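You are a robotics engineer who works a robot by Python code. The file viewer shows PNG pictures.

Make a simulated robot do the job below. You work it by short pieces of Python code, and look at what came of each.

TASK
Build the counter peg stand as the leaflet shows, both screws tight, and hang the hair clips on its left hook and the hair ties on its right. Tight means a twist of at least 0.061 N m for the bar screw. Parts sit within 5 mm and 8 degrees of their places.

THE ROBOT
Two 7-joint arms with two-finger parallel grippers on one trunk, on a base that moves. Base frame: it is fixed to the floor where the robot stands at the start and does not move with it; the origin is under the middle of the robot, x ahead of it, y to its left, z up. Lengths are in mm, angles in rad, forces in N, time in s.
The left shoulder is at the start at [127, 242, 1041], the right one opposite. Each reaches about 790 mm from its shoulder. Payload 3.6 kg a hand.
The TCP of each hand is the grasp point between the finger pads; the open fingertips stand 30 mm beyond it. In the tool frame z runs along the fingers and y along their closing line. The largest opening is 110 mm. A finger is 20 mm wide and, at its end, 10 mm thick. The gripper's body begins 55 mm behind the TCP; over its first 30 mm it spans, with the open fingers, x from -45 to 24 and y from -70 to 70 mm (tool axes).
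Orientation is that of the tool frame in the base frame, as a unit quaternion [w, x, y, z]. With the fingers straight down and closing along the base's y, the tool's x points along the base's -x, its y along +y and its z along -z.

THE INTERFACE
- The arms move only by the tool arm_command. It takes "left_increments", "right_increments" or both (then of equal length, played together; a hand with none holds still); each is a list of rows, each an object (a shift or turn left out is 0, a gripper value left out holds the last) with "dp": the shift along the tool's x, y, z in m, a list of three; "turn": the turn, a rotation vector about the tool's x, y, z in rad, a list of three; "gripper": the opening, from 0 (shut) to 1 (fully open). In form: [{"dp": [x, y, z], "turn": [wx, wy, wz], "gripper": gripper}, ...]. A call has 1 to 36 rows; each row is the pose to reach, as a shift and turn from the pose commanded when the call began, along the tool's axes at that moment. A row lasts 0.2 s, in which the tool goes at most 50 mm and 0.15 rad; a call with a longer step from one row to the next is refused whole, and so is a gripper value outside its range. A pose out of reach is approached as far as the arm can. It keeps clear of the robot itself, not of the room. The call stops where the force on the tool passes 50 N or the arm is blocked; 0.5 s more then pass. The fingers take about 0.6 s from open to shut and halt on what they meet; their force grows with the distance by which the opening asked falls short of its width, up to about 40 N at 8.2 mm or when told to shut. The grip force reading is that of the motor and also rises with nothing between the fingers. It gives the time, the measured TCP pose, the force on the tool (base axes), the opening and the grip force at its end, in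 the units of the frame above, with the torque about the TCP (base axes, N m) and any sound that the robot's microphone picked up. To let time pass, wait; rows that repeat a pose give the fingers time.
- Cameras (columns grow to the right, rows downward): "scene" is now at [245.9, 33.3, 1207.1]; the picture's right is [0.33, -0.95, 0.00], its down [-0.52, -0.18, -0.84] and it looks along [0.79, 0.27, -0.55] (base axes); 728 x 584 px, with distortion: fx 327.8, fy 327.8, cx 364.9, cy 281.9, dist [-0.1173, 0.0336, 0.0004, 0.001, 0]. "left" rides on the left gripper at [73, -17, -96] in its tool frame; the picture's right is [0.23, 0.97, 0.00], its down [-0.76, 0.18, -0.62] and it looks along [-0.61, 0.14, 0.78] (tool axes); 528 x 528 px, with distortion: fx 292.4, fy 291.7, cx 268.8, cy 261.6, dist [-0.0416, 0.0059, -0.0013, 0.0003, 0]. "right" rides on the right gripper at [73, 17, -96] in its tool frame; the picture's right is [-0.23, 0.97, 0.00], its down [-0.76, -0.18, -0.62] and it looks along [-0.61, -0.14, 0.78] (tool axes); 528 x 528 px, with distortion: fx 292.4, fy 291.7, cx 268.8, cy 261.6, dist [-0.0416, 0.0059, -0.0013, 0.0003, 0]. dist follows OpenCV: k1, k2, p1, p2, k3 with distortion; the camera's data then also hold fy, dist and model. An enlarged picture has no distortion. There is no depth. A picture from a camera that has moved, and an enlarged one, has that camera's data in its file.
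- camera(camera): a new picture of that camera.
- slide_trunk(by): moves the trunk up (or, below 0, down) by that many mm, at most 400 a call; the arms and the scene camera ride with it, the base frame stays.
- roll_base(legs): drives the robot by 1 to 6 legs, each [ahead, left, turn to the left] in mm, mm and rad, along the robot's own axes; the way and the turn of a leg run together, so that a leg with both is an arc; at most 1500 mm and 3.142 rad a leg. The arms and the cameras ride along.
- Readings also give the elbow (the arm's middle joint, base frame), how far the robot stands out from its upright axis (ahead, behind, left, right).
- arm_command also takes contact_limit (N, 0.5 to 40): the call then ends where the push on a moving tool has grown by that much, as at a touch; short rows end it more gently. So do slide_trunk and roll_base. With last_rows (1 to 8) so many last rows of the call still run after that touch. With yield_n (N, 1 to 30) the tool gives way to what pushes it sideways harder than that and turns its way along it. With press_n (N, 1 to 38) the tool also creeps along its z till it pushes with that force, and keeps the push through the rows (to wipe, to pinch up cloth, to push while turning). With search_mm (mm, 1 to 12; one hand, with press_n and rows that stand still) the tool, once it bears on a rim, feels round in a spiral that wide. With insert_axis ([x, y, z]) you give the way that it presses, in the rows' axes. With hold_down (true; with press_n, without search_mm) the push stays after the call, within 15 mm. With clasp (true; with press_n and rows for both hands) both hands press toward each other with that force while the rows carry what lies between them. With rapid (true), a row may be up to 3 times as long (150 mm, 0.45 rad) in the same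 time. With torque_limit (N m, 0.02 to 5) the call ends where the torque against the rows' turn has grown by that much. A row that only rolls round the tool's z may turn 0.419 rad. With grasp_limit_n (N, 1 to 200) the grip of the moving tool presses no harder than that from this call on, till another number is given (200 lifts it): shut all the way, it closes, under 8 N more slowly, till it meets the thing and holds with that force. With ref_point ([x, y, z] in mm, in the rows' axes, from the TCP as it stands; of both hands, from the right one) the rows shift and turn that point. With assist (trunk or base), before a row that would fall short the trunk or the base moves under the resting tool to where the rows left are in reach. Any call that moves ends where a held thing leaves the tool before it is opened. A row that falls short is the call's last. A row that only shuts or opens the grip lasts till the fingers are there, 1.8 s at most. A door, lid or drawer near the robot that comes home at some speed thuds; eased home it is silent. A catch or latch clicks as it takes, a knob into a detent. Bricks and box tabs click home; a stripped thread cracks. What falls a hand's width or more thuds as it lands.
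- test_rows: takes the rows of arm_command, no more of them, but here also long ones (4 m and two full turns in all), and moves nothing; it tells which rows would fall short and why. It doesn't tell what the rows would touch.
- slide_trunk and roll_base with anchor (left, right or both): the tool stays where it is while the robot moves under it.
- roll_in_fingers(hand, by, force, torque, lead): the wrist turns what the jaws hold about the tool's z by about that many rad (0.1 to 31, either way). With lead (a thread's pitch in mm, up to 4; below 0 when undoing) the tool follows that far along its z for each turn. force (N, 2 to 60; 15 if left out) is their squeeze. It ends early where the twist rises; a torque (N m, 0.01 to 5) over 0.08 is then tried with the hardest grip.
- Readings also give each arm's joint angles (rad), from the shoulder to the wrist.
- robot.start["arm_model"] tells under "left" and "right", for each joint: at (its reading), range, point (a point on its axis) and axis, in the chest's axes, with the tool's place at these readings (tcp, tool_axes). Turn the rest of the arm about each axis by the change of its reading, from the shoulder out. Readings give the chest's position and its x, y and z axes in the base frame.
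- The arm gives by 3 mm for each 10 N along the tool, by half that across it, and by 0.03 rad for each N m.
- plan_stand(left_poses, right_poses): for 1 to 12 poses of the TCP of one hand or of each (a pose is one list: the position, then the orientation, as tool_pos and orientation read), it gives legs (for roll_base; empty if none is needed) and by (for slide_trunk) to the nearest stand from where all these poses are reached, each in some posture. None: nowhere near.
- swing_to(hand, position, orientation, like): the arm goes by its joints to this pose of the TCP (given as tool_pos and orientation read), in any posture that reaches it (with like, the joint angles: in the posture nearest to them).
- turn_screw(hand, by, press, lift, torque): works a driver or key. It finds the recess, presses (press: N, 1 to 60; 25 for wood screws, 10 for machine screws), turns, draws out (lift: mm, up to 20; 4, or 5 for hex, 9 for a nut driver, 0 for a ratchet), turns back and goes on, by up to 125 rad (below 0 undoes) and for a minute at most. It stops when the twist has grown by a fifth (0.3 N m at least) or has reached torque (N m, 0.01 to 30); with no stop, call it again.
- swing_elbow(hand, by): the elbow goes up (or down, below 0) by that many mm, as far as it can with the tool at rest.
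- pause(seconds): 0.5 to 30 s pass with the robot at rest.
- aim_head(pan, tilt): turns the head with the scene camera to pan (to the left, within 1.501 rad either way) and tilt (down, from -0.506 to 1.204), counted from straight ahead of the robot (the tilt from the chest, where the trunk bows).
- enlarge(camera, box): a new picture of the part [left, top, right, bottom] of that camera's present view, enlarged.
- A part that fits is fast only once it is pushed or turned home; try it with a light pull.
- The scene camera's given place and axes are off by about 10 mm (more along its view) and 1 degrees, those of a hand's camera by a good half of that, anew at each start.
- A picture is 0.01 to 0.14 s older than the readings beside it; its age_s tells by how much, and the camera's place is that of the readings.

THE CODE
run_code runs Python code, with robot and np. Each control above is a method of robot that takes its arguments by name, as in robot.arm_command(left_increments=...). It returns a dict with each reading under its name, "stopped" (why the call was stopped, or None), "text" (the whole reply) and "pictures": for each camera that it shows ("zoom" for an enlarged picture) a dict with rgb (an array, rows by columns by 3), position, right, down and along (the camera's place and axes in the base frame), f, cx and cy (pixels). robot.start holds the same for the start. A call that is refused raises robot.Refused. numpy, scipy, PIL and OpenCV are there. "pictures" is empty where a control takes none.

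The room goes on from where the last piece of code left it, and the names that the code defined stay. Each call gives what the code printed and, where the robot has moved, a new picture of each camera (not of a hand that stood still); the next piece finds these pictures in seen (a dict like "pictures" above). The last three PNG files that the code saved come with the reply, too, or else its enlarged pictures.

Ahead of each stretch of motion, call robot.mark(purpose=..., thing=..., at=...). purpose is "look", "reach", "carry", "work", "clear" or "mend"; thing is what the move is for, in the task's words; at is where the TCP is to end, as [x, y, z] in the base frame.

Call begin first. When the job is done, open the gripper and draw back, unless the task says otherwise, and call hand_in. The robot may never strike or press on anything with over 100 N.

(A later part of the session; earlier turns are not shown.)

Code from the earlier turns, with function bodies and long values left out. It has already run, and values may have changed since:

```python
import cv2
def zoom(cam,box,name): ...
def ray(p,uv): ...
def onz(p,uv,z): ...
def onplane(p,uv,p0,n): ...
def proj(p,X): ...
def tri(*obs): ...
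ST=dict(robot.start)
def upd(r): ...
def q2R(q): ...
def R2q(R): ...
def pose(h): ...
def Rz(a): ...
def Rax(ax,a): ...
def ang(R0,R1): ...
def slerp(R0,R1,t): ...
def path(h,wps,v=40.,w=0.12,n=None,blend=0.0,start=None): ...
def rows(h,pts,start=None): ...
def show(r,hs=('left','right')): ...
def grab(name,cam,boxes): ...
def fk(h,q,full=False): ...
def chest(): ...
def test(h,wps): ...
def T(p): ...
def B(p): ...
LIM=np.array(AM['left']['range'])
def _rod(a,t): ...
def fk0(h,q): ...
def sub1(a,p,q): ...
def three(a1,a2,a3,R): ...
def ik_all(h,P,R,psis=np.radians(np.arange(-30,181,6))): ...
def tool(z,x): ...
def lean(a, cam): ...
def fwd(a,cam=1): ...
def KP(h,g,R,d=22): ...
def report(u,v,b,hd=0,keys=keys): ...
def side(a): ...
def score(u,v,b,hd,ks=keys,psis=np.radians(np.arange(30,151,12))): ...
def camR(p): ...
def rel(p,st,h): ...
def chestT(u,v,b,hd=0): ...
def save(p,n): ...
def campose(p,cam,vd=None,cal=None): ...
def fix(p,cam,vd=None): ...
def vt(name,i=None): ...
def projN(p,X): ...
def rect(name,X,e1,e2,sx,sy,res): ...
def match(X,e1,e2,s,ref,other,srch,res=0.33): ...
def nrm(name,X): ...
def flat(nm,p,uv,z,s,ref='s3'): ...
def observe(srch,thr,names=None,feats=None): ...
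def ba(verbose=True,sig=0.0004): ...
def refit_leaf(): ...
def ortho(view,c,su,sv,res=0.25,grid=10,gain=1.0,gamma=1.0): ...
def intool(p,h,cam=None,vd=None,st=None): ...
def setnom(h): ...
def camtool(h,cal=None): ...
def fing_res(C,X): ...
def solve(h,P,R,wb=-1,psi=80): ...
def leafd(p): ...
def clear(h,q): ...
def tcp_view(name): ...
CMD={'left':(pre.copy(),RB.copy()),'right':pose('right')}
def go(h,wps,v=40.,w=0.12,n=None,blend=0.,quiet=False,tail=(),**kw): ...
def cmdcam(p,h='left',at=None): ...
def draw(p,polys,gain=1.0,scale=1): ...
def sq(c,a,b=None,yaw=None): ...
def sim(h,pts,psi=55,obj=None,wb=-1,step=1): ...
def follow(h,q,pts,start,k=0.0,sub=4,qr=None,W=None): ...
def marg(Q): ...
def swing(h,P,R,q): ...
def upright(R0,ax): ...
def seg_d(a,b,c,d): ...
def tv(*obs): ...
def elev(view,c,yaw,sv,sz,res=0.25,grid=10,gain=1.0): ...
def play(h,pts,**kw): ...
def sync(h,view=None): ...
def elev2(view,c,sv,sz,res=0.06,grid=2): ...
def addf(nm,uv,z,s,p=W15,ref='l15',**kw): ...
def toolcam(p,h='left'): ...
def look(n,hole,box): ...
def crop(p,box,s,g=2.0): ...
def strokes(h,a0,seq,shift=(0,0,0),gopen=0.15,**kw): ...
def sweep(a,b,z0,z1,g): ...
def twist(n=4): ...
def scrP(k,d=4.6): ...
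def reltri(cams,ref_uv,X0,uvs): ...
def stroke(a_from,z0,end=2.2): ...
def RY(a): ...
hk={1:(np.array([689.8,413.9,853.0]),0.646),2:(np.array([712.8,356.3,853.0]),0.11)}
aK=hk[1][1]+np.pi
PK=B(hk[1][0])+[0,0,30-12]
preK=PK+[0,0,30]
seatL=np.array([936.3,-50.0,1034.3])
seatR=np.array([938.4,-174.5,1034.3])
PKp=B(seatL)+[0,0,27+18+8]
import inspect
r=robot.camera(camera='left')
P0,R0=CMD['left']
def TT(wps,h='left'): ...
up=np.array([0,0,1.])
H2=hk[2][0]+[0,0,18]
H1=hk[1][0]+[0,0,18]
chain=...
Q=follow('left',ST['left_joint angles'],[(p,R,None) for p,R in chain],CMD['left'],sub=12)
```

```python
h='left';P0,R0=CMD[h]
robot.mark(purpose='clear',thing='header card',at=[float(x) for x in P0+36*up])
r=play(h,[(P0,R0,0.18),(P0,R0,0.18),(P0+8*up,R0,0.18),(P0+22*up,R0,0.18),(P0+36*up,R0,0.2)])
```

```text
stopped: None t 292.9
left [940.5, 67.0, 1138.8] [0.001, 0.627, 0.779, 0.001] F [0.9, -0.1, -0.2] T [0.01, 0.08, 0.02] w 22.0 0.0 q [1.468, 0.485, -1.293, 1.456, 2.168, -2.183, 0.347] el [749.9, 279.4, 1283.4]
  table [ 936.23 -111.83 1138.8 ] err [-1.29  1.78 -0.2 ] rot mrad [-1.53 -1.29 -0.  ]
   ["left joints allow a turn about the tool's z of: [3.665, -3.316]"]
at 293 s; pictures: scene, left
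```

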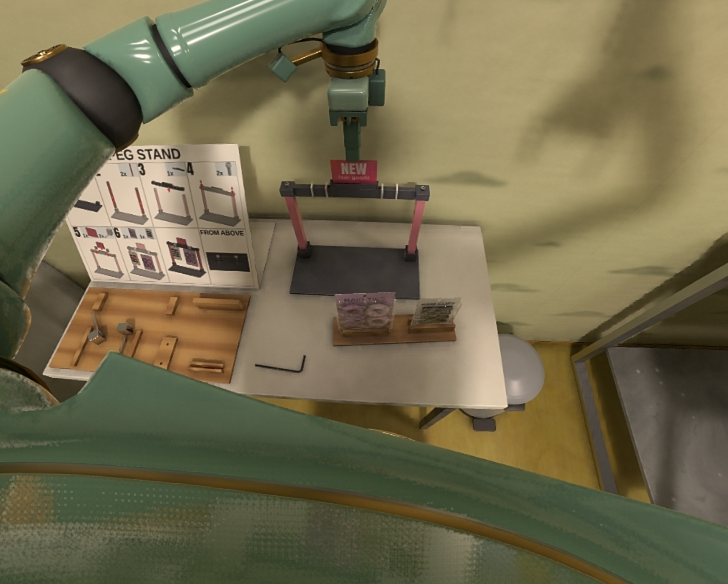

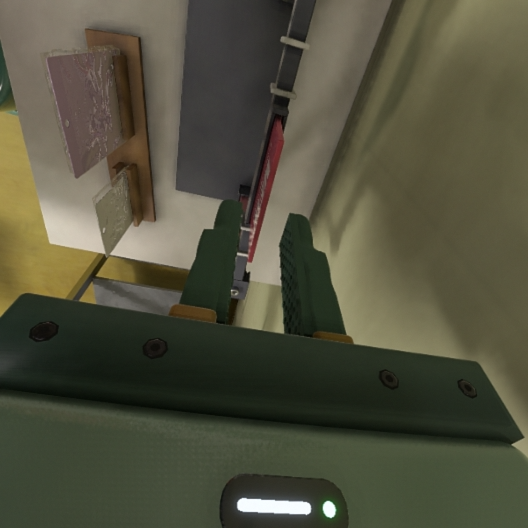

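```python
grab('l45','left',[[30,30,180,180],[70,150,180,260],[250,25,338,113]])
grab('s45','scene',[[325,283,405,347],[398,283,478,347],[295,160,375,224],[345,160,425,224],[75,300,155,364]])
hov=B(H2+[0,0,24])
robot.mark(purpose='reach',thing='first hook',at=[float(x) for x in B(H2)])
wps=[(B([850,120,1125]),RY(0.06),0.25),(B(H2+[10,-15,95]),RY(0.11),0.29),(hov,RY(0.11),0.29)]
r=go(h,wps,v=42,blend=1.2)
```

```text
stopped: None t 296.9
left [632.0, 485.1, 894.9] [-0.001, 0.596, 0.803, -0.002] F [-0.2, 0.2, 0.2] T [0.04, -0.01, 0.01] w 31.7 0.0 q [0.78, 1.665, -1.656, 1.717, 1.688, -0.75, -0.991] el [459.8, 472.4, 1318.3]
  table [712.24 357.01 894.9 ] err [-0.56  0.71 -0.1 ] rot mrad [-1.24  4.3  -6.21]
   ["left joints allow a turn about the tool's z of: [1.92, -3.84]"]
at 297 s; pictures: scene, left, 504_zoom.png, 505_zoom.png, 506_zoom.png
```

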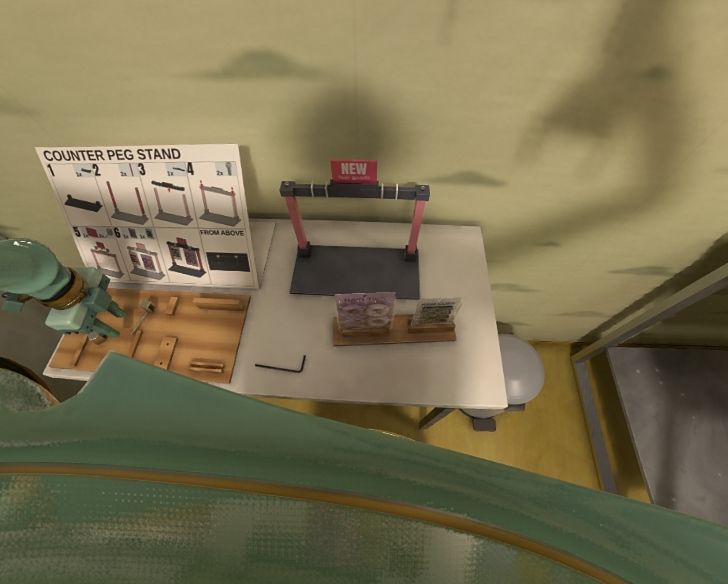

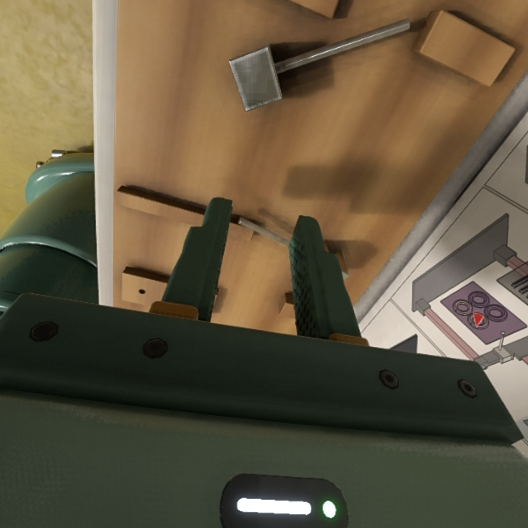

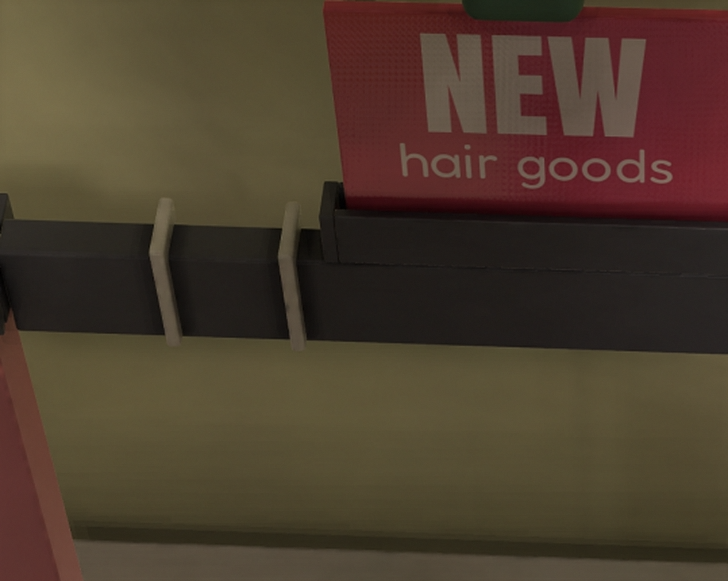

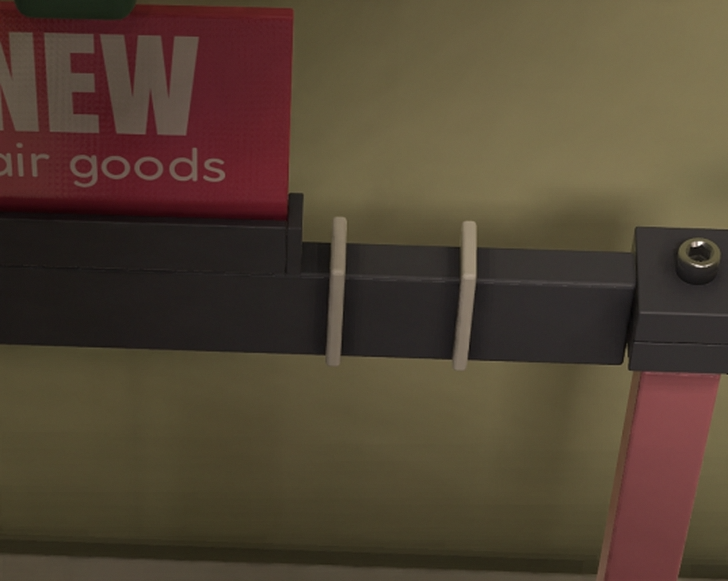

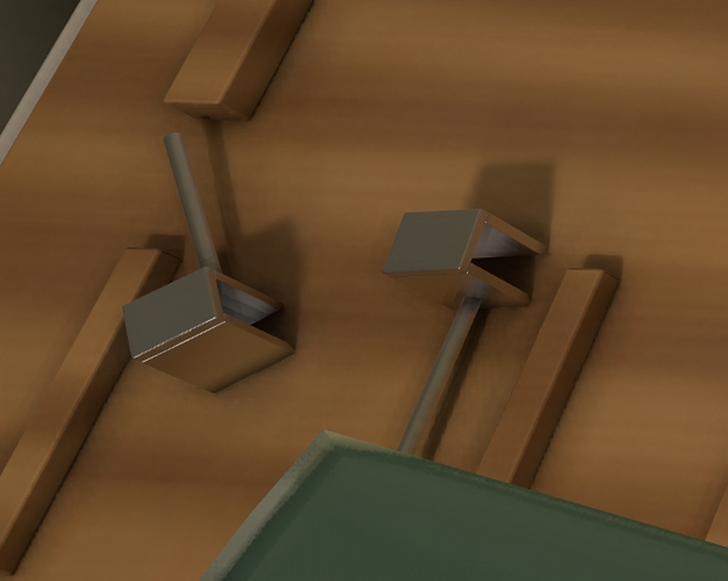

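```python
print(r['text'])
grab('s46','scene',[[110,283,190,347],[60,280,260,390]])
grab('l46','left',[[200,170,380,350],[210,0,430,220]])
save(vt('s46',0),'a.png');save(vt('l46',0),'b.png');save(vt('l46',1),'c.png')
```

```text
clock: 296.9
left_tool_pos: [632.0, 485.1, 894.9]
left_orientation: [-0.001, 0.596, 0.803, -0.002]
left_wrist_force: [-0.2, 0.2, 0.2]
left_wrist_torque: [0.04, -0.01, 0.01]
left_gripper_width: 31.7
left_gripper_force: 0.0
left_joint angles: [0.78, 1.665, -1.656, 1.717, 1.688, -0.75, -0.991]
left_elbow: [459.8, 472.4, 1318.3]
right_tool_pos: [791.8, -354.2, 1320.3]
right_orientation: [0.002, 0.001, 1.0, 0.001]
right_wrist_force: [-0.3, 0.1, 0.0]
right_wrist_torque: [-0.04, 0.02, 0.04]
right_gripper_width: 109.9
right_gripper_force: 0.0
right_joint angles: [2.238, 1.004, -1.674, 1.963, -1.941, 2.293, -2.976]
right_elbow: [620.0, -572.4, 1424.6]
left joints allow a turn about the tool's z of: [1.92, -3.84]
trunk travel left (down, up): [-433.0, 330.0]
robot x, y, heading: [423.3, -84.2, -0.005]
stands out: [424.0, 309.0, 661.0, 556.0]
chest position: [442.9, -83.3, 1319.5]
chest axes: [[0.9985, -0.0014, -0.0552], [0.0014, 1.0, -0.0001], [0.0552, 0.0, 0.9985]]
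head pan, tilt: [0.25, 1.051]
at 297 s; pictures: a.png, b.png, c.png
```

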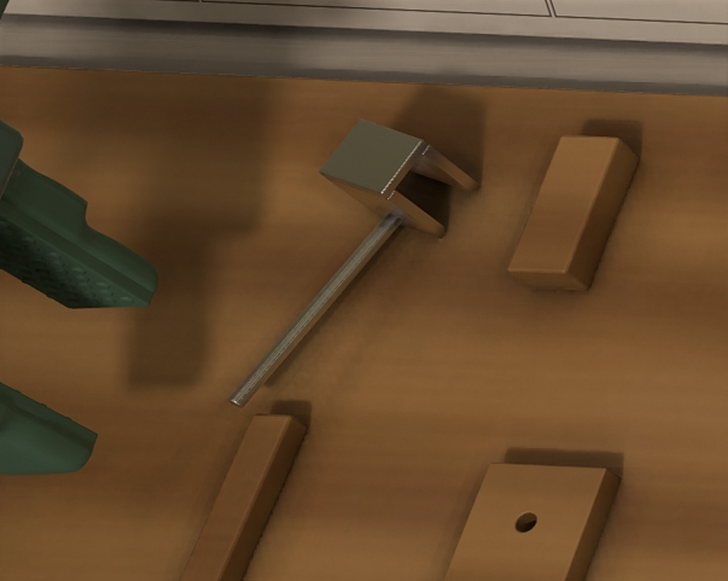

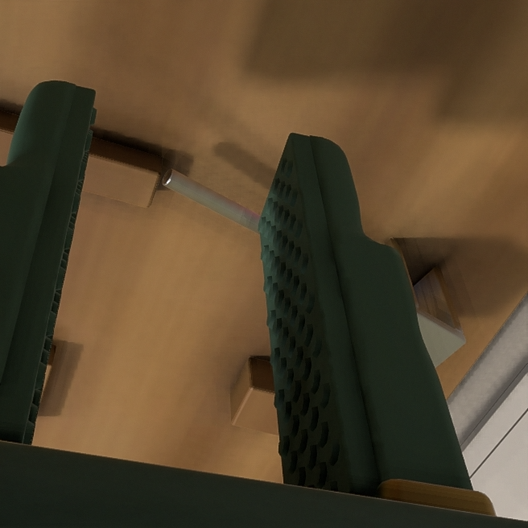

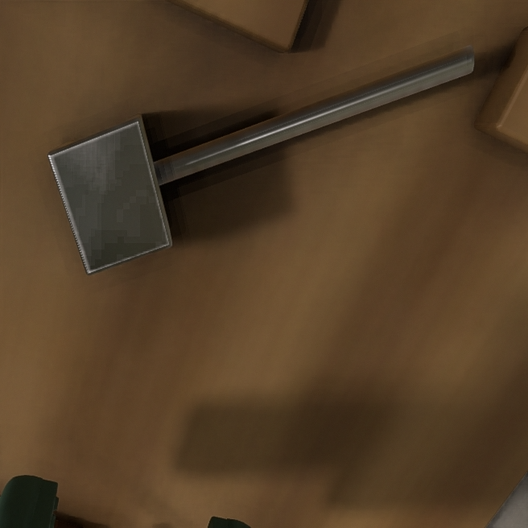

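```python
old=[T(onz(vt('s45',4),uv,853)) for uv in[(404,212),(484,209),(468,272),(383,272)]]
new=[T(onz(vt('s46',0),uv,853)) for uv in[(361,120),(426,142),(384,196),(320,173)]]
print(np.round(old,1),np.mean(old,0));print(np.round(new,1),np.mean(new,0))
def yawq(c):
    c=np.array(c);a=(c[0]-c[1]+c[3]-c[2])/2;b=(c[0]-c[3]+c[1]-c[2])/2
    return np.arctan2(a[1],a[0])-np.pi/2,np.arctan2(b[1],b[0]),np.linalg.norm(a),np.linalg.norm(b)
print(yawq(old),yawq(new))
tip=T(onz(vt('s46',0),(236,402),838.5));root=T(onz(vt('s46',0),(398,216),834));print(tip,root,np.arctan2(*(root-tip)[[1,0]]))
print(tv(('s46',0,(236,402)),('l46',0,(168,180))))
print('hook1 by hand cam',[np.round(T(onz(vt('l46',1),uv,853)),1) for uv in[(49,154),(139,119),(173,246),(88,274)]])
h1s=[T(onz(vt('s45',4),uv,853)) for uv in[(122,308),(207,266),(221,320),(135,361)]];print(np.round(h1s,1),np.mean(h1s,0))
c=np.mean(new,0)
save(ortho(vt('s46',1),[c[0]-20,c[1],853],80,100,res=0.3,gain=1.3),'a.png')
```

```text
[[720.7 367.1 853. ]
 [722.9 346.8 853. ]
 [705.9 342.9 853. ]
 [704.4 364.6 853. ]] [713.46 355.36 853.  ]
[[789.6 326.1 853. ]
 [784.4 306.4 853. ]
 [768.4 310.8 853. ]
 [773.8 330.2 853. ]] [779.05 318.41 853.  ]
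(np.float64(0.0871343559910902), np.float64(0.18966496474563582), np.float64(21.135290427222156), np.float64(16.97699148144983)) (np.float64(-0.26265948344048096), np.float64(-0.26056170535504297), np.float64(20.229009433095513), np.float64(16.42767954229136))
[716.1  335.78 838.5 ] [771.36 320.06 834.  ] -0.2771836863517509
(array([716.74, 336.37, 837.82]), [0.39, 0.39])
hook1 by hand cam [array([679. , 417.3, 853. ]), array([691.8, 427. , 853. ]), array([703.8, 411.6, 853. ]), array([690.5, 402. , 853. ])]
[[690.5 426.3 853. ]
 [702.9 410.6 853. ]
 [689.2 399.5 853. ]
 [677.3 415.5 853. ]] [689.97 412.96 853.  ]
Traceback (most recent call last):
  File "code114", line 14, in <module>
    save(ortho(vt('s46',1),[c[0]-20,c[1],853],80,100,res=0.3,gain=1.3),'a.png')
         ~~~~~^^^^^^^^^^^^^^^^^^^^^^^^^^^^^^^^^^^^^^^^^^^^^^^^^^^^^^^^
  File "code22", line 5, in ortho
    img,m=rect(view,B(c),-ev,-eu,sv,su,res)
          ~~~~^^^^^^^^^^^^^^^^^^^^^^^^^^^^^
  File "code20", line 20, in rect
    for t in vt(name):
             ~~^^^^^^
  File "code20", line 12, in vt
    v=VIEWS[name];ts=[fix(t,v['cam'],VD.get(name)) for t in v['tiles']];return ts if i is None else ts[i]
      ~~~~~^^^^^^
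TypeError: unhashable type: 'dict'
at 297 s; pictures: none, as the robot has not moved
```

```python
hk[2]=(np.array([779.2,319.2,853.]),-0.266);H2=hk[2][0]+[0,0,18]
Q=follow('left',ST['left_joint angles'],[(B(H2+[0,0,22]),RY(hk[2][1]),None),(B(H2),RY(hk[2][1]),None)],CMD['left'],sub=12)
for q in Q: print(np.round(q,2),np.round(clear('left',q)[0]))
robot.mark(purpose='reach',thing='first hook',at=[float(x) for x in B(H2)])
r=go(h,[(B(H2+[0,0,20]),RY(hk[2][1]),0.29)],v=30,w=0.11)
t=grab('l47','left',[[205,150,325,270]]);t2=grab('s47','scene',[[110,273,190,337]])
def hookpoly(c,yaw):
    return [(sq(c,16.6,20,yaw),(0,255,0))]
save(draw(vt('l47',0),hookpoly(hk[2][0],hk[2][1]),1.3),'a.png');save(draw(vt('s47',0),hookpoly(hk[2][0],hk[2][1]),1.3),'b.png')
```

```text
[ 0.86  1.51 -1.57  1.63  1.7  -0.94 -1.22] 57.0
[ 0.83  1.46 -1.59  1.57  1.68 -0.88 -1.25] 46.0
stopped: None t 298.6
left [703.0, 462.0, 890.6] [-0.001, 0.733, 0.68, -0.001] F [0.2, 0.3, 0.4] T [0.0, 0.01, -0.01] w 31.7 0.1 q [0.836, 1.508, -1.555, 1.628, 1.703, -0.941, -1.23] el [499.8, 467.5, 1280.1]
  table [777.6  320.92 890.6 ] err [-1.6   1.72 -0.4 ] rot mrad [0.64 2.76 1.02]
   ["left joints allow a turn about the tool's z of: [1.745, -4.189]"]
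at 299 s; pictures: scene, left, a.png, b.png
```

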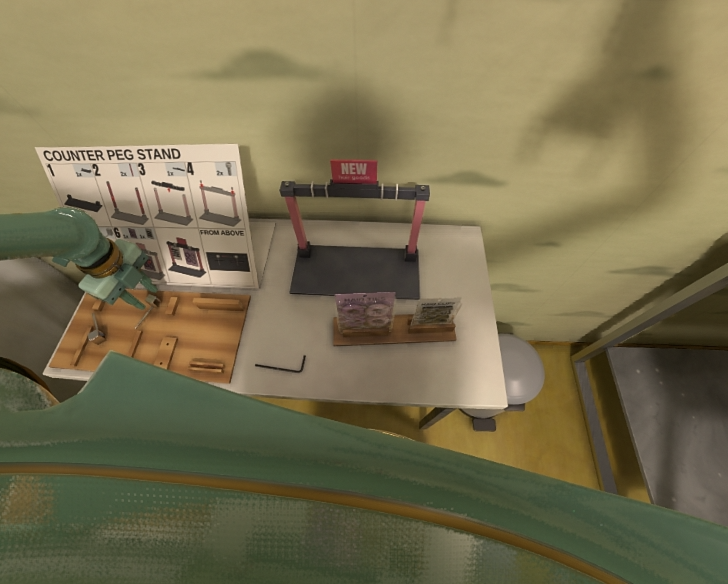

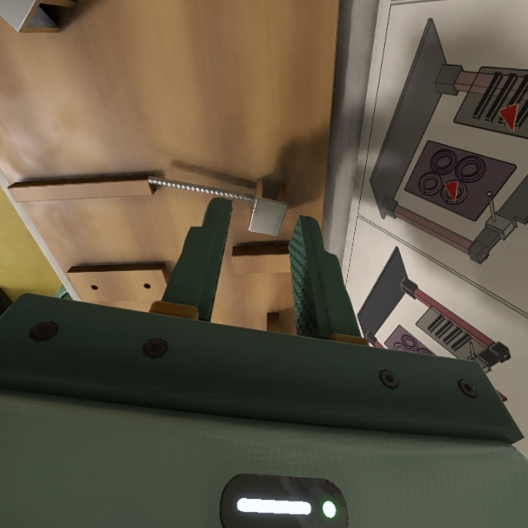

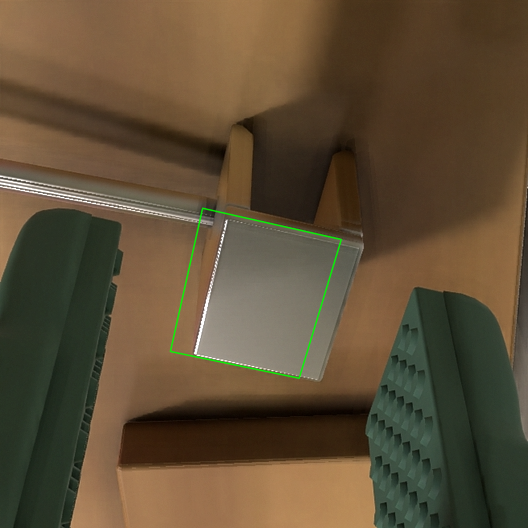

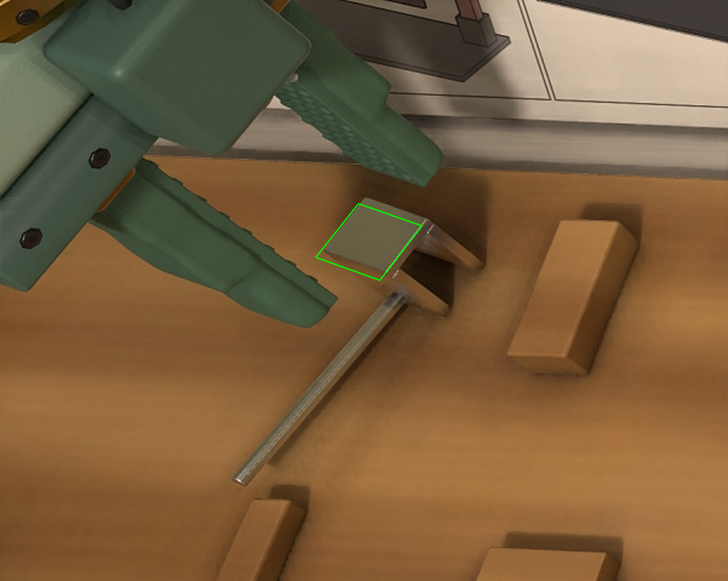

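```python
uvs=[(225,217),(362,247),(322,381),(193,354)]
t=vt('l47',0);Pt,Rt=tcp_view('l47');print(T(Pt),T(pose(h)[0]))
c=[onz(t,uv,853) for uv in uvs];print(np.round([T(x) for x in c],1),T(np.mean(c,0)))
ct=np.array([Rt.T@(x-Pt) for x in c]);print(np.round(ct,2),ct.mean(0))
print(np.linalg.norm(np.diff(np.vstack([ct,ct[:1]]),axis=0),axis=1))
a=(ct[1]-ct[0]+ct[2]-ct[3])/2;b=(ct[0]-ct[3]+ct[1]-ct[2])/2;print(np.arctan2(a[0],a[1]),np.arctan2(b[1],b[0]))
suv=[(365,198),(430,220),(389,274),(324,251)]
print([tv(('l47',0,uv),('s47',0,su)) for uv,su in zip([uvs[1],uvs[2],uvs[3],uvs[0]],suv)])
print('tips',[Rt.T@(onplane(t,uv,Pt+Rt@[0,0,30],Rt[:,2])-Pt) for uv in[(122,224),(417,289)]])
```

```text
[779.62 320.3  891.89] [777.6  320.92 890.6 ]
[[776.4 329.8 853. ]
 [792.3 325.6 853. ]
 [787.5 306.8 853. ]
 [771.4 311.2 853. ]] [781.92 318.35 853.  ]
[[  8.46  -5.45  38.88]
 [  8.52  11.04  38.82]
 [-10.84  11.29  38.88]
 [-10.77  -5.41  38.94]] [-1.16  2.86 38.88]
[16.49 19.36 16.7  19.23]
2.5117688442908675e-05 -0.007611092389305773
[(array([791.96, 325.6 , 852.77]), [0.41, 0.41]), (array([787.12, 306.43, 852.14]), [0.45, 0.45]), (array([771.06, 310.7 , 851.97]), [0.28, 0.28]), (array([776.1 , 329.75, 852.63]), [0.3, 0.3])]
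tips [array([  9.35, -16.8 ,  30.  ]), array([ 9.25, 16.8 , 30.  ])]
at 299 s; pictures: none, as the robot has not moved
```

```python
Pc,Rc=CMD[h];Pg=Pc+Rc@np.array([-1.2,2.6,0])-21*up
pts=[(Pc+Rc@np.array([-0.8,1.8,0])-4*up,Rc,0.29),(Pg+10*up,Rc,0.28),(Pg+3*up,Rc,0.27),(Pg,Rc,0.25),(Pg,Rc,0.2),(Pg,Rc,0.14),(Pg,Rc,0.0)]
r=play(h,pts)
t=grab('l48','left',[[205,150,325,270],[130,140,310,320]]);save(vt('l48',0),'a.png')
```

```text
stopped: None t 301.3
left [706.8, 461.7, 870.0] [-0.002, 0.734, 0.679, 0.004] F [0.9, 0.1, -0.3] T [0.0, -0.04, -0.02] w 16.1 38.5 q [0.81, 1.454, -1.566, 1.574, 1.669, -0.894, -1.23] el [508.4, 462.1, 1269.9]
  table [781.28 319.91 870.  ] err [-0.12  2.55  0.  ] rot mrad [ 7.63 -4.67 -1.81]
   ["left joints allow a turn about the tool's z of: [1.745, -4.189]"]
at 301 s; pictures: scene, left, a.png
```

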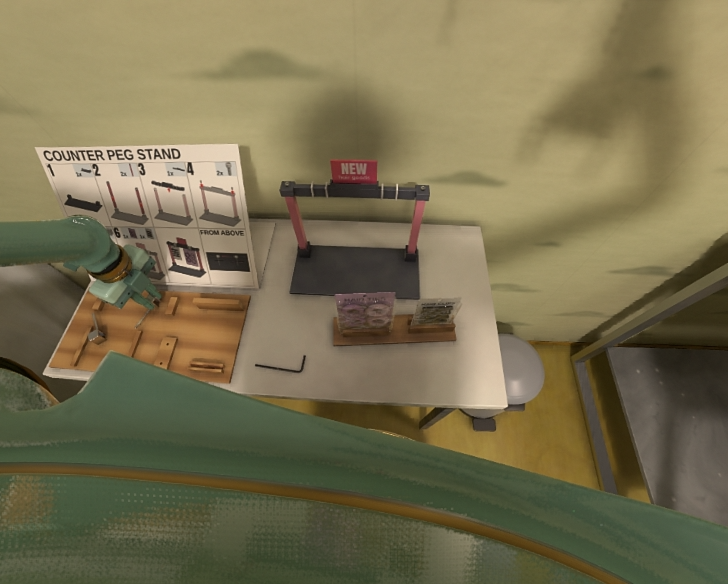

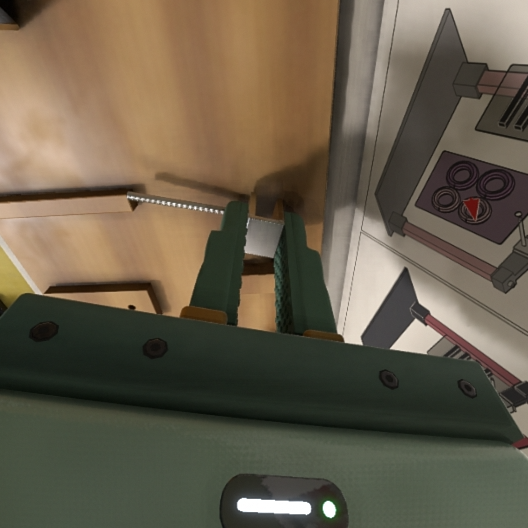

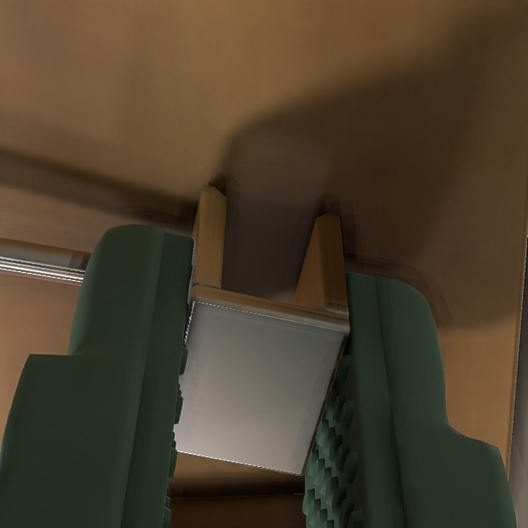

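```python
t=toolcam(vt('l48',0));ez_=np.array([0,0,1.]);ex_=np.array([1.,0,0]);ey_=np.array([0,1.,0])
for z in(17,18,19):
    print(z,[np.round(onplane(t,uv,[0,0,z],ez_),2) for uv in[(192,298),(347,333),(304,476),(174,451)]])
print('legs on z=45',[np.round(onplane(t,uv,[0,0,45],ez_),2) for uv in[(205,186),(226,192),(319,215),(340,216)]])
Pc,Rc=CMD[h]
hovL=B(seatL+[0,0,54])
wps=[(Pc+45*up,Rc,0),(B([790,230,1010]),RY(-0.17),0),(B([880,20,1108]),RY(-0.01),0),(B(seatL+[-3,2,68]),RY(0.017),0),(hovL,RY(0.017),0)]
pts=path(h,wps,38,0.12,None,1.0,start=CMD[h]);Q=follow(h,ST['left_joint angles'],pts,CMD[h]);print(len(pts),marg(Q),min(clear(h,q)[0] for q in Q))
print(np.round([T(p[0]) for p in pts]))
```

```text
17 [array([ 9.59, -8.4 , 17.  ]), array([ 9.32,  8.02, 17.  ]), array([-9.87,  8.32, 17.  ]), array([-9.87, -6.58, 17.  ])]
18 [array([ 9.01, -8.34, 18.  ]), array([ 8.74,  8.22, 18.  ]), array([-10.61,   8.52,  18.  ]), array([-10.61,  -6.5 ,  18.  ])]
19 [array([ 8.44, -8.28, 19.  ]), array([ 8.17,  8.43, 19.  ]), array([-11.36,   8.73,  19.  ]), array([-11.35,  -6.43,  19.  ])]
legs on z=45 [array([ 8.85, -8.18, 45.  ]), array([ 8.68, -5.58, 45.  ]), array([ 8.41,  5.99, 45.  ]), array([ 8.88,  8.5 , 45.  ])]
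16 (np.float64(0.45), 'row', 6, 'j', 4) 52.969428470698205
[[ 781.  317.  888.]
 [ 782.  307.  920.]
 [ 784.  287.  948.]
 [ 787.  262.  975.]
 [ 791.  237.  999.]
 [ 799.  209. 1019.]
 [ 812.  179. 1034.]
 [ 825.  148. 1048.]
 [ 838.  118. 1062.]
 [ 851.   87. 1077.]
 [ 864.   57. 1091.]
 [ 879.   27. 1102.]
 [ 898.   -3. 1106.]
 [ 919.  -30. 1102.]
 [ 933.  -47. 1098.]
 [ 936.  -50. 1088.]]
at 301 s; pictures: none, as the robot has not moved
```

```python
hovL=B(seatL+[0,0.9,54])
robot.mark(purpose='carry',thing='left hook',at=[float(x) for x in B(seatL+[0,0.9,21])])
wps=[(Pc+45*up,Rc,0),(B([790,230,1010]),RY(-0.17),0),(B([880,20,1108]),RY(-0.01),0),(B(seatL+[-3,3,68]),RY(0.017),0),(hovL,RY(0.017),0)]
r=go(h,wps,v=32,blend=0.9)
grab('l49','left',[[205,130,325,250]]);grab('s49','scene',[[280,155,360,219]])
save(np.clip(vt('l49',0)['rgb']*1.4,0,255).astype(np.uint8),'a.png');save(np.clip(vt('s49',0)['rgb']*1.5,0,255).astype(np.uint8),'b.png')
```

```text
stopped: None t 305.5
left [928.7, 127.9, 1088.7] [0.0, 0.631, 0.776, 0.001] F [-0.1, 0.4, -0.3] T [0.0, 0.03, 0.01] w 16.1 38.9 q [1.433, 0.672, -1.401, 1.56, 2.065, -1.976, 0.157] el [721.4, 330.0, 1271.9]
  table [ 936.14  -49.79 1088.7 ] err [-0.16 -0.69  0.4 ] rot mrad [ 1.29 -1.53 -1.61]
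   ["left joints allow a turn about the tool's z of: [3.491, -3.316]"]
at 306 s; pictures: scene, left, a.png, b.png
```

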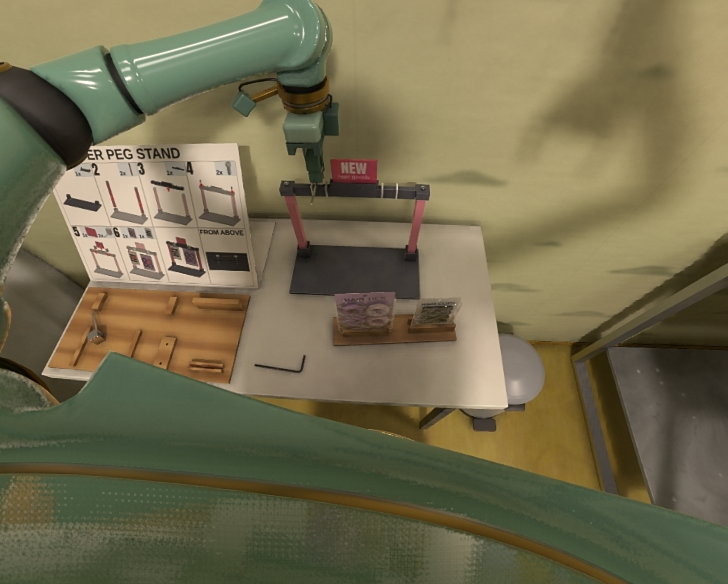

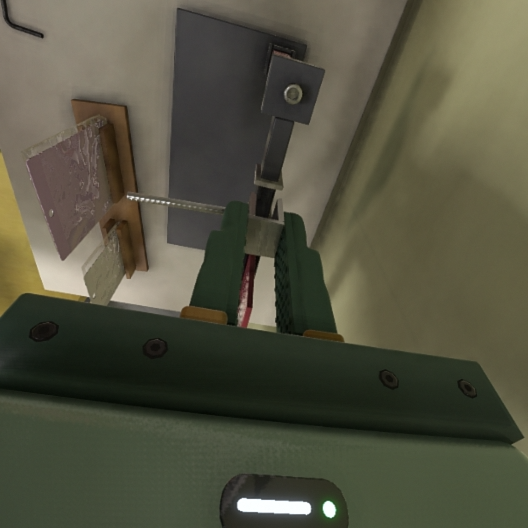

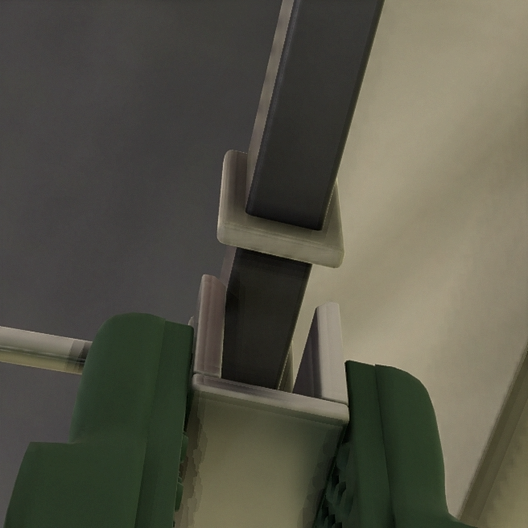

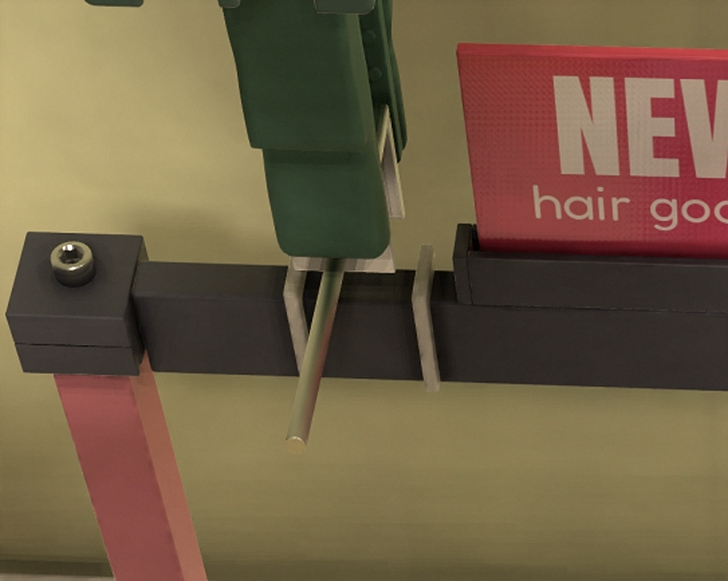

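```python
grab('l49','left',[[205,130,325,250],[222,145,310,233]]);grab('s49','scene',[[280,155,360,219],[300,168,340,200]])
def up2(p,g=1.5,s=2): return cv2.resize(np.clip(p['rgb']*g,0,255).astype(np.uint8),None,fx=s,fy=s,interpolation=cv2.INTER_CUBIC)
save(up2(vt('l49',1),1.6,2),'a.png');save(up2(vt('s49',1),1.8,1),'b.png')
```

```text
at 306 s; pictures: a.png, b.png
```

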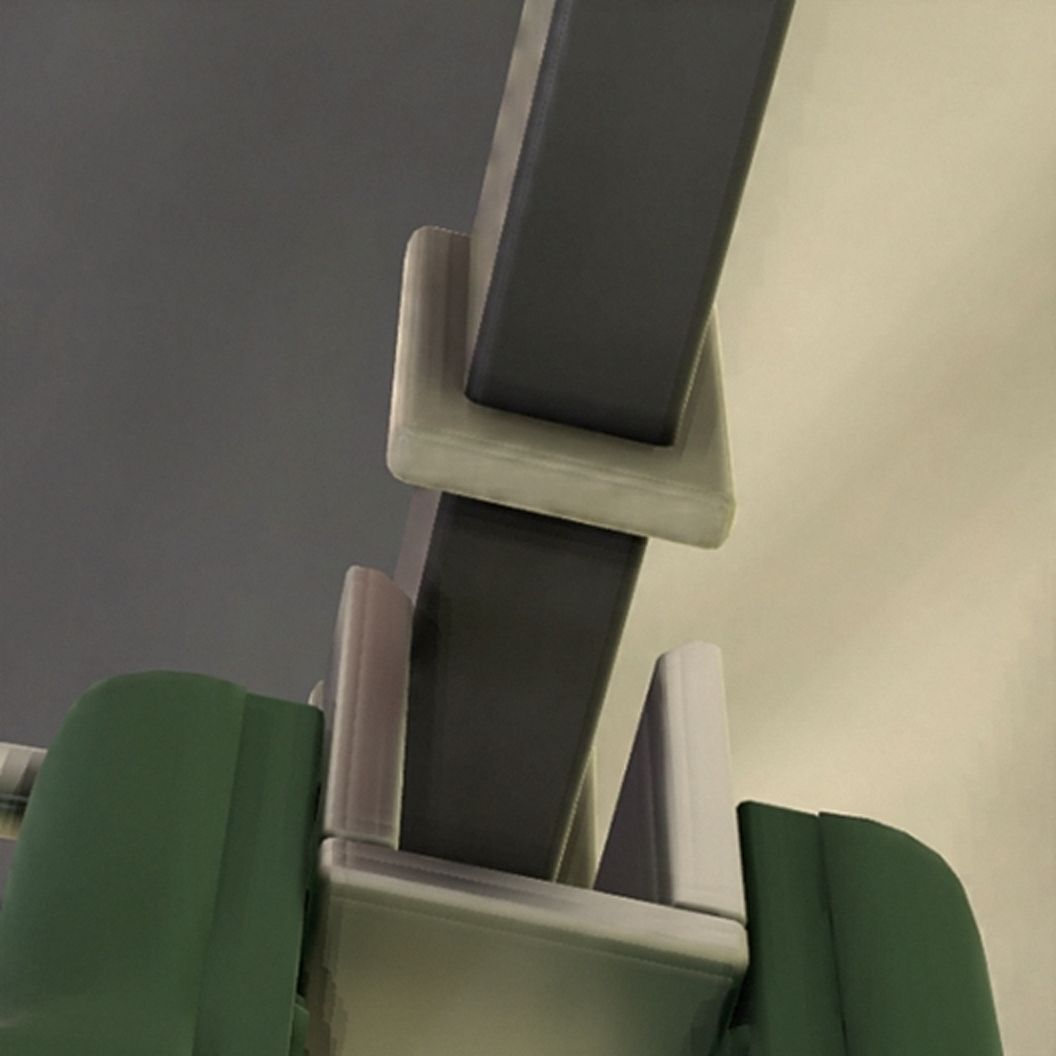

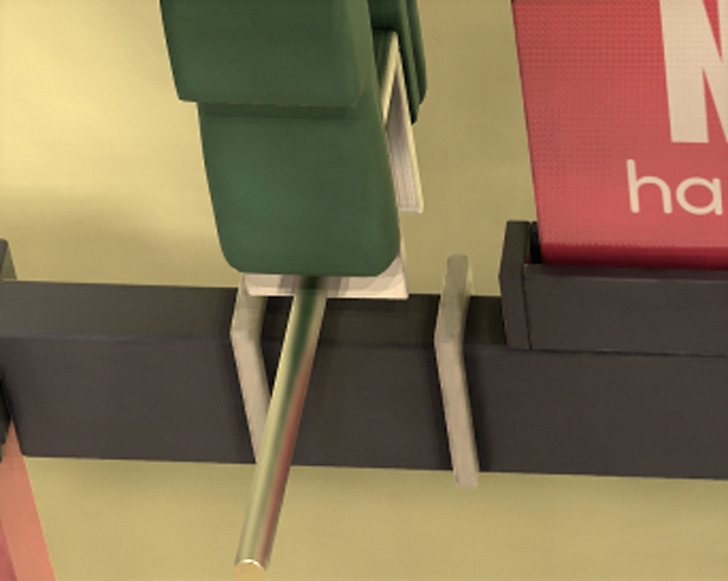

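```python
hc=lambda x,y:((x+0.5)/2-0.5,(y+0.5)/2-0.5)
tc=toolcam(vt('l49',1));Pt,Rt=tcp_view('l49')
legs=[onplane(tc,hc(*uv),[0,0,45],ez_) for uv in[(349,564),(412,585),(660,645),(722,646)]];print('legs',np.round(legs,2))
X0=Pt+Rt@legs[0]
d,e=reltri([vt('l49',1),vt('s49',1)],[hc(349,564),(246,295)],X0,[hc(385,476),(250,336)]);print(d,e, Rt.T@B(d)+legs[0])
zr=(Rt.T@B(d)+legs[0])[2]
for z in(zr-1,zr,zr+1):
    print(round(z,1),'rib',np.round([onplane(tc,hc(*uv),[0,0,z],ez_) for uv in[(385,476),(727,551),(392,430),(738,500)]],2).tolist())
    print('   bar',np.round([onplane(tc,hc(*uv),[0,0,z+3],ez_) for uv in[(466,398),(675,446),(553,0),(793,0),(443,493),(647,538)]],2).tolist())
print(T(Pt),T(pose(h)[0]))
```

```text
legs [[ 8.89 -8.47 45.  ]
 [ 8.57 -5.58 45.  ]
 [ 8.37  5.74 45.  ]
 [ 8.97  8.43 45.  ]]
[ 1.14  0.91 -7.85] [0.06, 0.06] [ 9.78 -7.33 52.85]
51.9 rib [[10.27, -7.42, 51.85], [10.42, 8.55, 51.85], [12.46, -7.56, 51.85], [12.92, 8.38, 51.85]]
   bar [[13.48, -4.46, 54.85], [13.51, 5.35, 54.85], [31.4, -4.73, 54.85], [33.79, 5.13, 54.85], [8.79, -4.49, 54.85], [8.86, 5.23, 54.85]]
52.9 rib [[9.83, -7.37, 52.85], [9.98, 8.71, 52.85], [12.05, -7.51, 52.85], [12.5, 8.53, 52.85]]
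   bar [[13.08, -4.39, 55.85], [13.11, 5.48, 55.85], [31.11, -4.66, 55.85], [33.52, 5.27, 55.85], [8.35, -4.42, 55.85], [8.43, 5.36, 55.85]]
53.9 rib [[9.4, -7.31, 53.85], [9.55, 8.87, 53.85], [11.63, -7.46, 53.85], [12.09, 8.69, 53.85]]
   bar [[12.68, -4.32, 56.85], [12.71, 5.62, 56.85], [30.83, -4.59, 56.85], [33.25, 5.4, 56.85], [7.92, -4.35, 56.85], [7.99, 5.5, 56.85]]
[ 937.25  -48.84 1088.32] [ 936.14  -49.79 1088.7 ]
at 306 s; pictures: none, as the robot has not moved
```

```python
Pc,Rc=CMD[h];off=Rc@np.array([-0.3,0.45,0])
pts=[(Pc+off-z*up,Rc,0) for z in(4,8,11,14,18,23,28,32,34,35.5,37)]
r=play(h,pts,contact_limit=5)
grab('l50','left',[[222,145,310,233]]);grab('s50','scene',[[280,160,360,224]])
save(up2(vt('l50',0),1.6,1),'a.png');save(up2(vt('s50',0),1.8,1),'b.png')
```

```text
stopped: stopped in row 11 (left hand): the force on the tool changed by as much as was asked; the commanded pose now lies on the row's line, as far along as the tool got t 308.5
left [927.2, 128.4, 1053.8] [0.0, 0.631, 0.776, 0.002] F [0.4, -0.8, 1.8] T [0.04, 0.0, -0.03] w 16.1 38.8 q [1.358, 0.663, -1.398, 1.536, 1.969, -1.908, 0.106] el [717.0, 325.8, 1252.3]
  table [ 934.76  -49.02 1053.8 ] err [-1.99  0.37  2.5 ] rot mrad [ 2.57 -3.06 -1.61]
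   ["left joints allow a turn about the tool's z of: [3.491, -3.316]", "stopped in row 11 (left hand): the force on the tool changed by as much as was asked; the commanded pose now lies on the row's line, as far along as the tool got"]
at 308 s; pictures: scene, left, a.png, b.png
```

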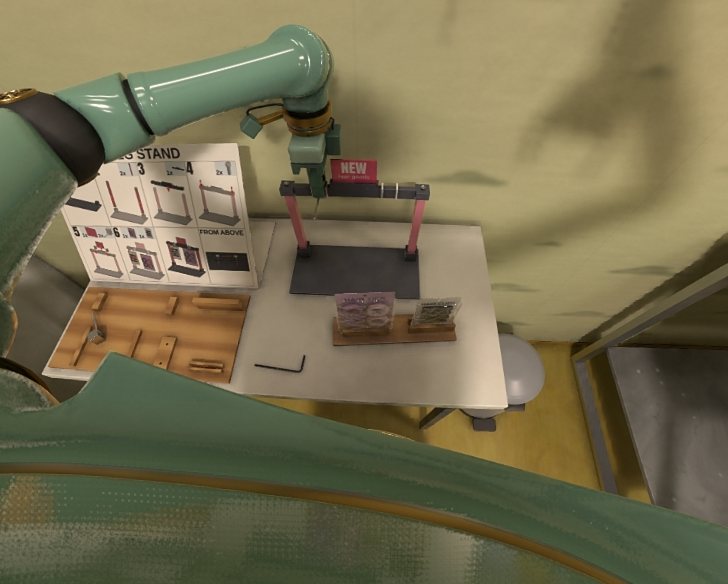

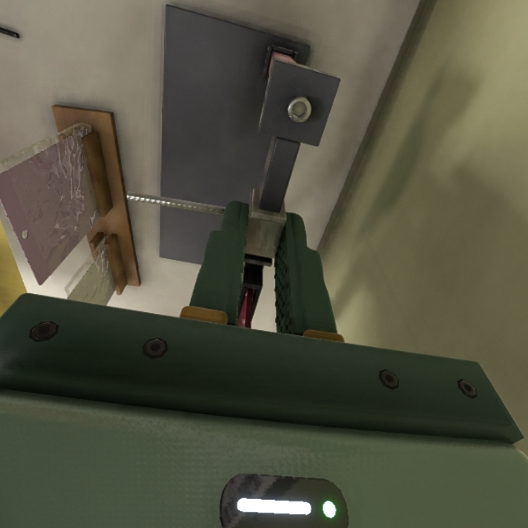

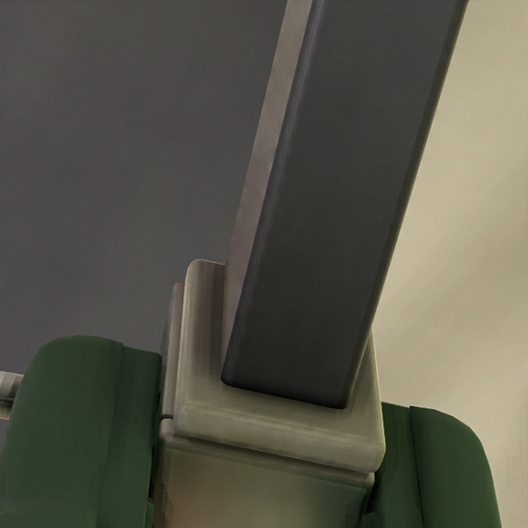

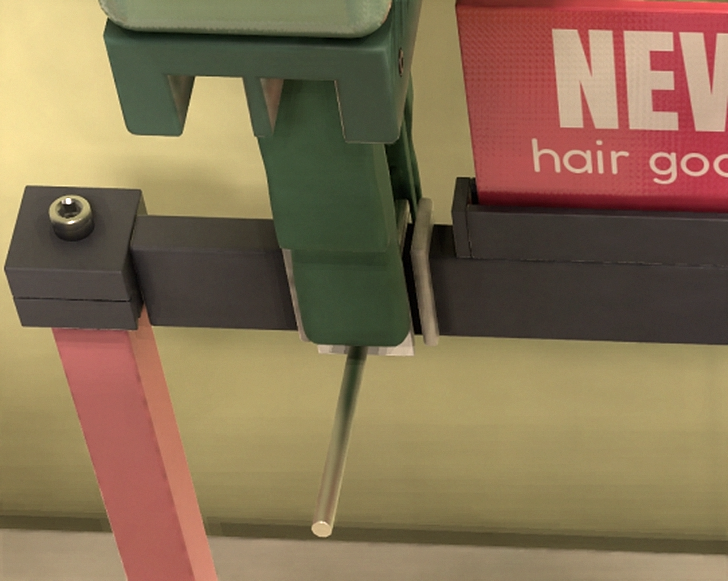

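```python
Pc,Rc=CMD[h]
robot.mark(purpose='clear',thing='left hook',at=[float(x) for x in Pc+36*up])
r=play(h,[(Pc,Rc,0.26),(Pc,Rc,0.26),(Pc+7*up,Rc,0.26),(Pc+21*up,Rc,0.27),(Pc+38*up,Rc,0.28)])
grab('s51','scene',[[280,160,360,224],[65,300,145,364]]);grab('l51','left',[[110,130,330,350],[10,90,170,250],[60,210,170,320]])
save(up2(vt('s51',0),1.8,1),'a.png');save(draw(vt('s51',1),hookpoly(*hk[1]),1.3),'b.png');save(up2(vt('l51',0),1.5,1),'c.png')
```

```text
stopped: None t 310.4
left [929.6, 129.5, 1092.6] [0.0, 0.631, 0.776, 0.002] F [-1.5, 0.0, 0.7] T [0.05, 0.03, 0.03] w 31.1 0.1 q [1.44, 0.677, -1.403, 1.562, 2.07, -1.979, 0.157] el [716.0, 332.5, 1271.8]
  table [ 937.33  -48.39 1092.6 ] err [2.56 0.63 0.8 ] rot mrad [0. 0. 0.]
   ["left joints allow a turn about the tool's z of: [3.491, -3.316]"]
at 310 s; pictures: scene, left, a.png, b.png, c.png
```

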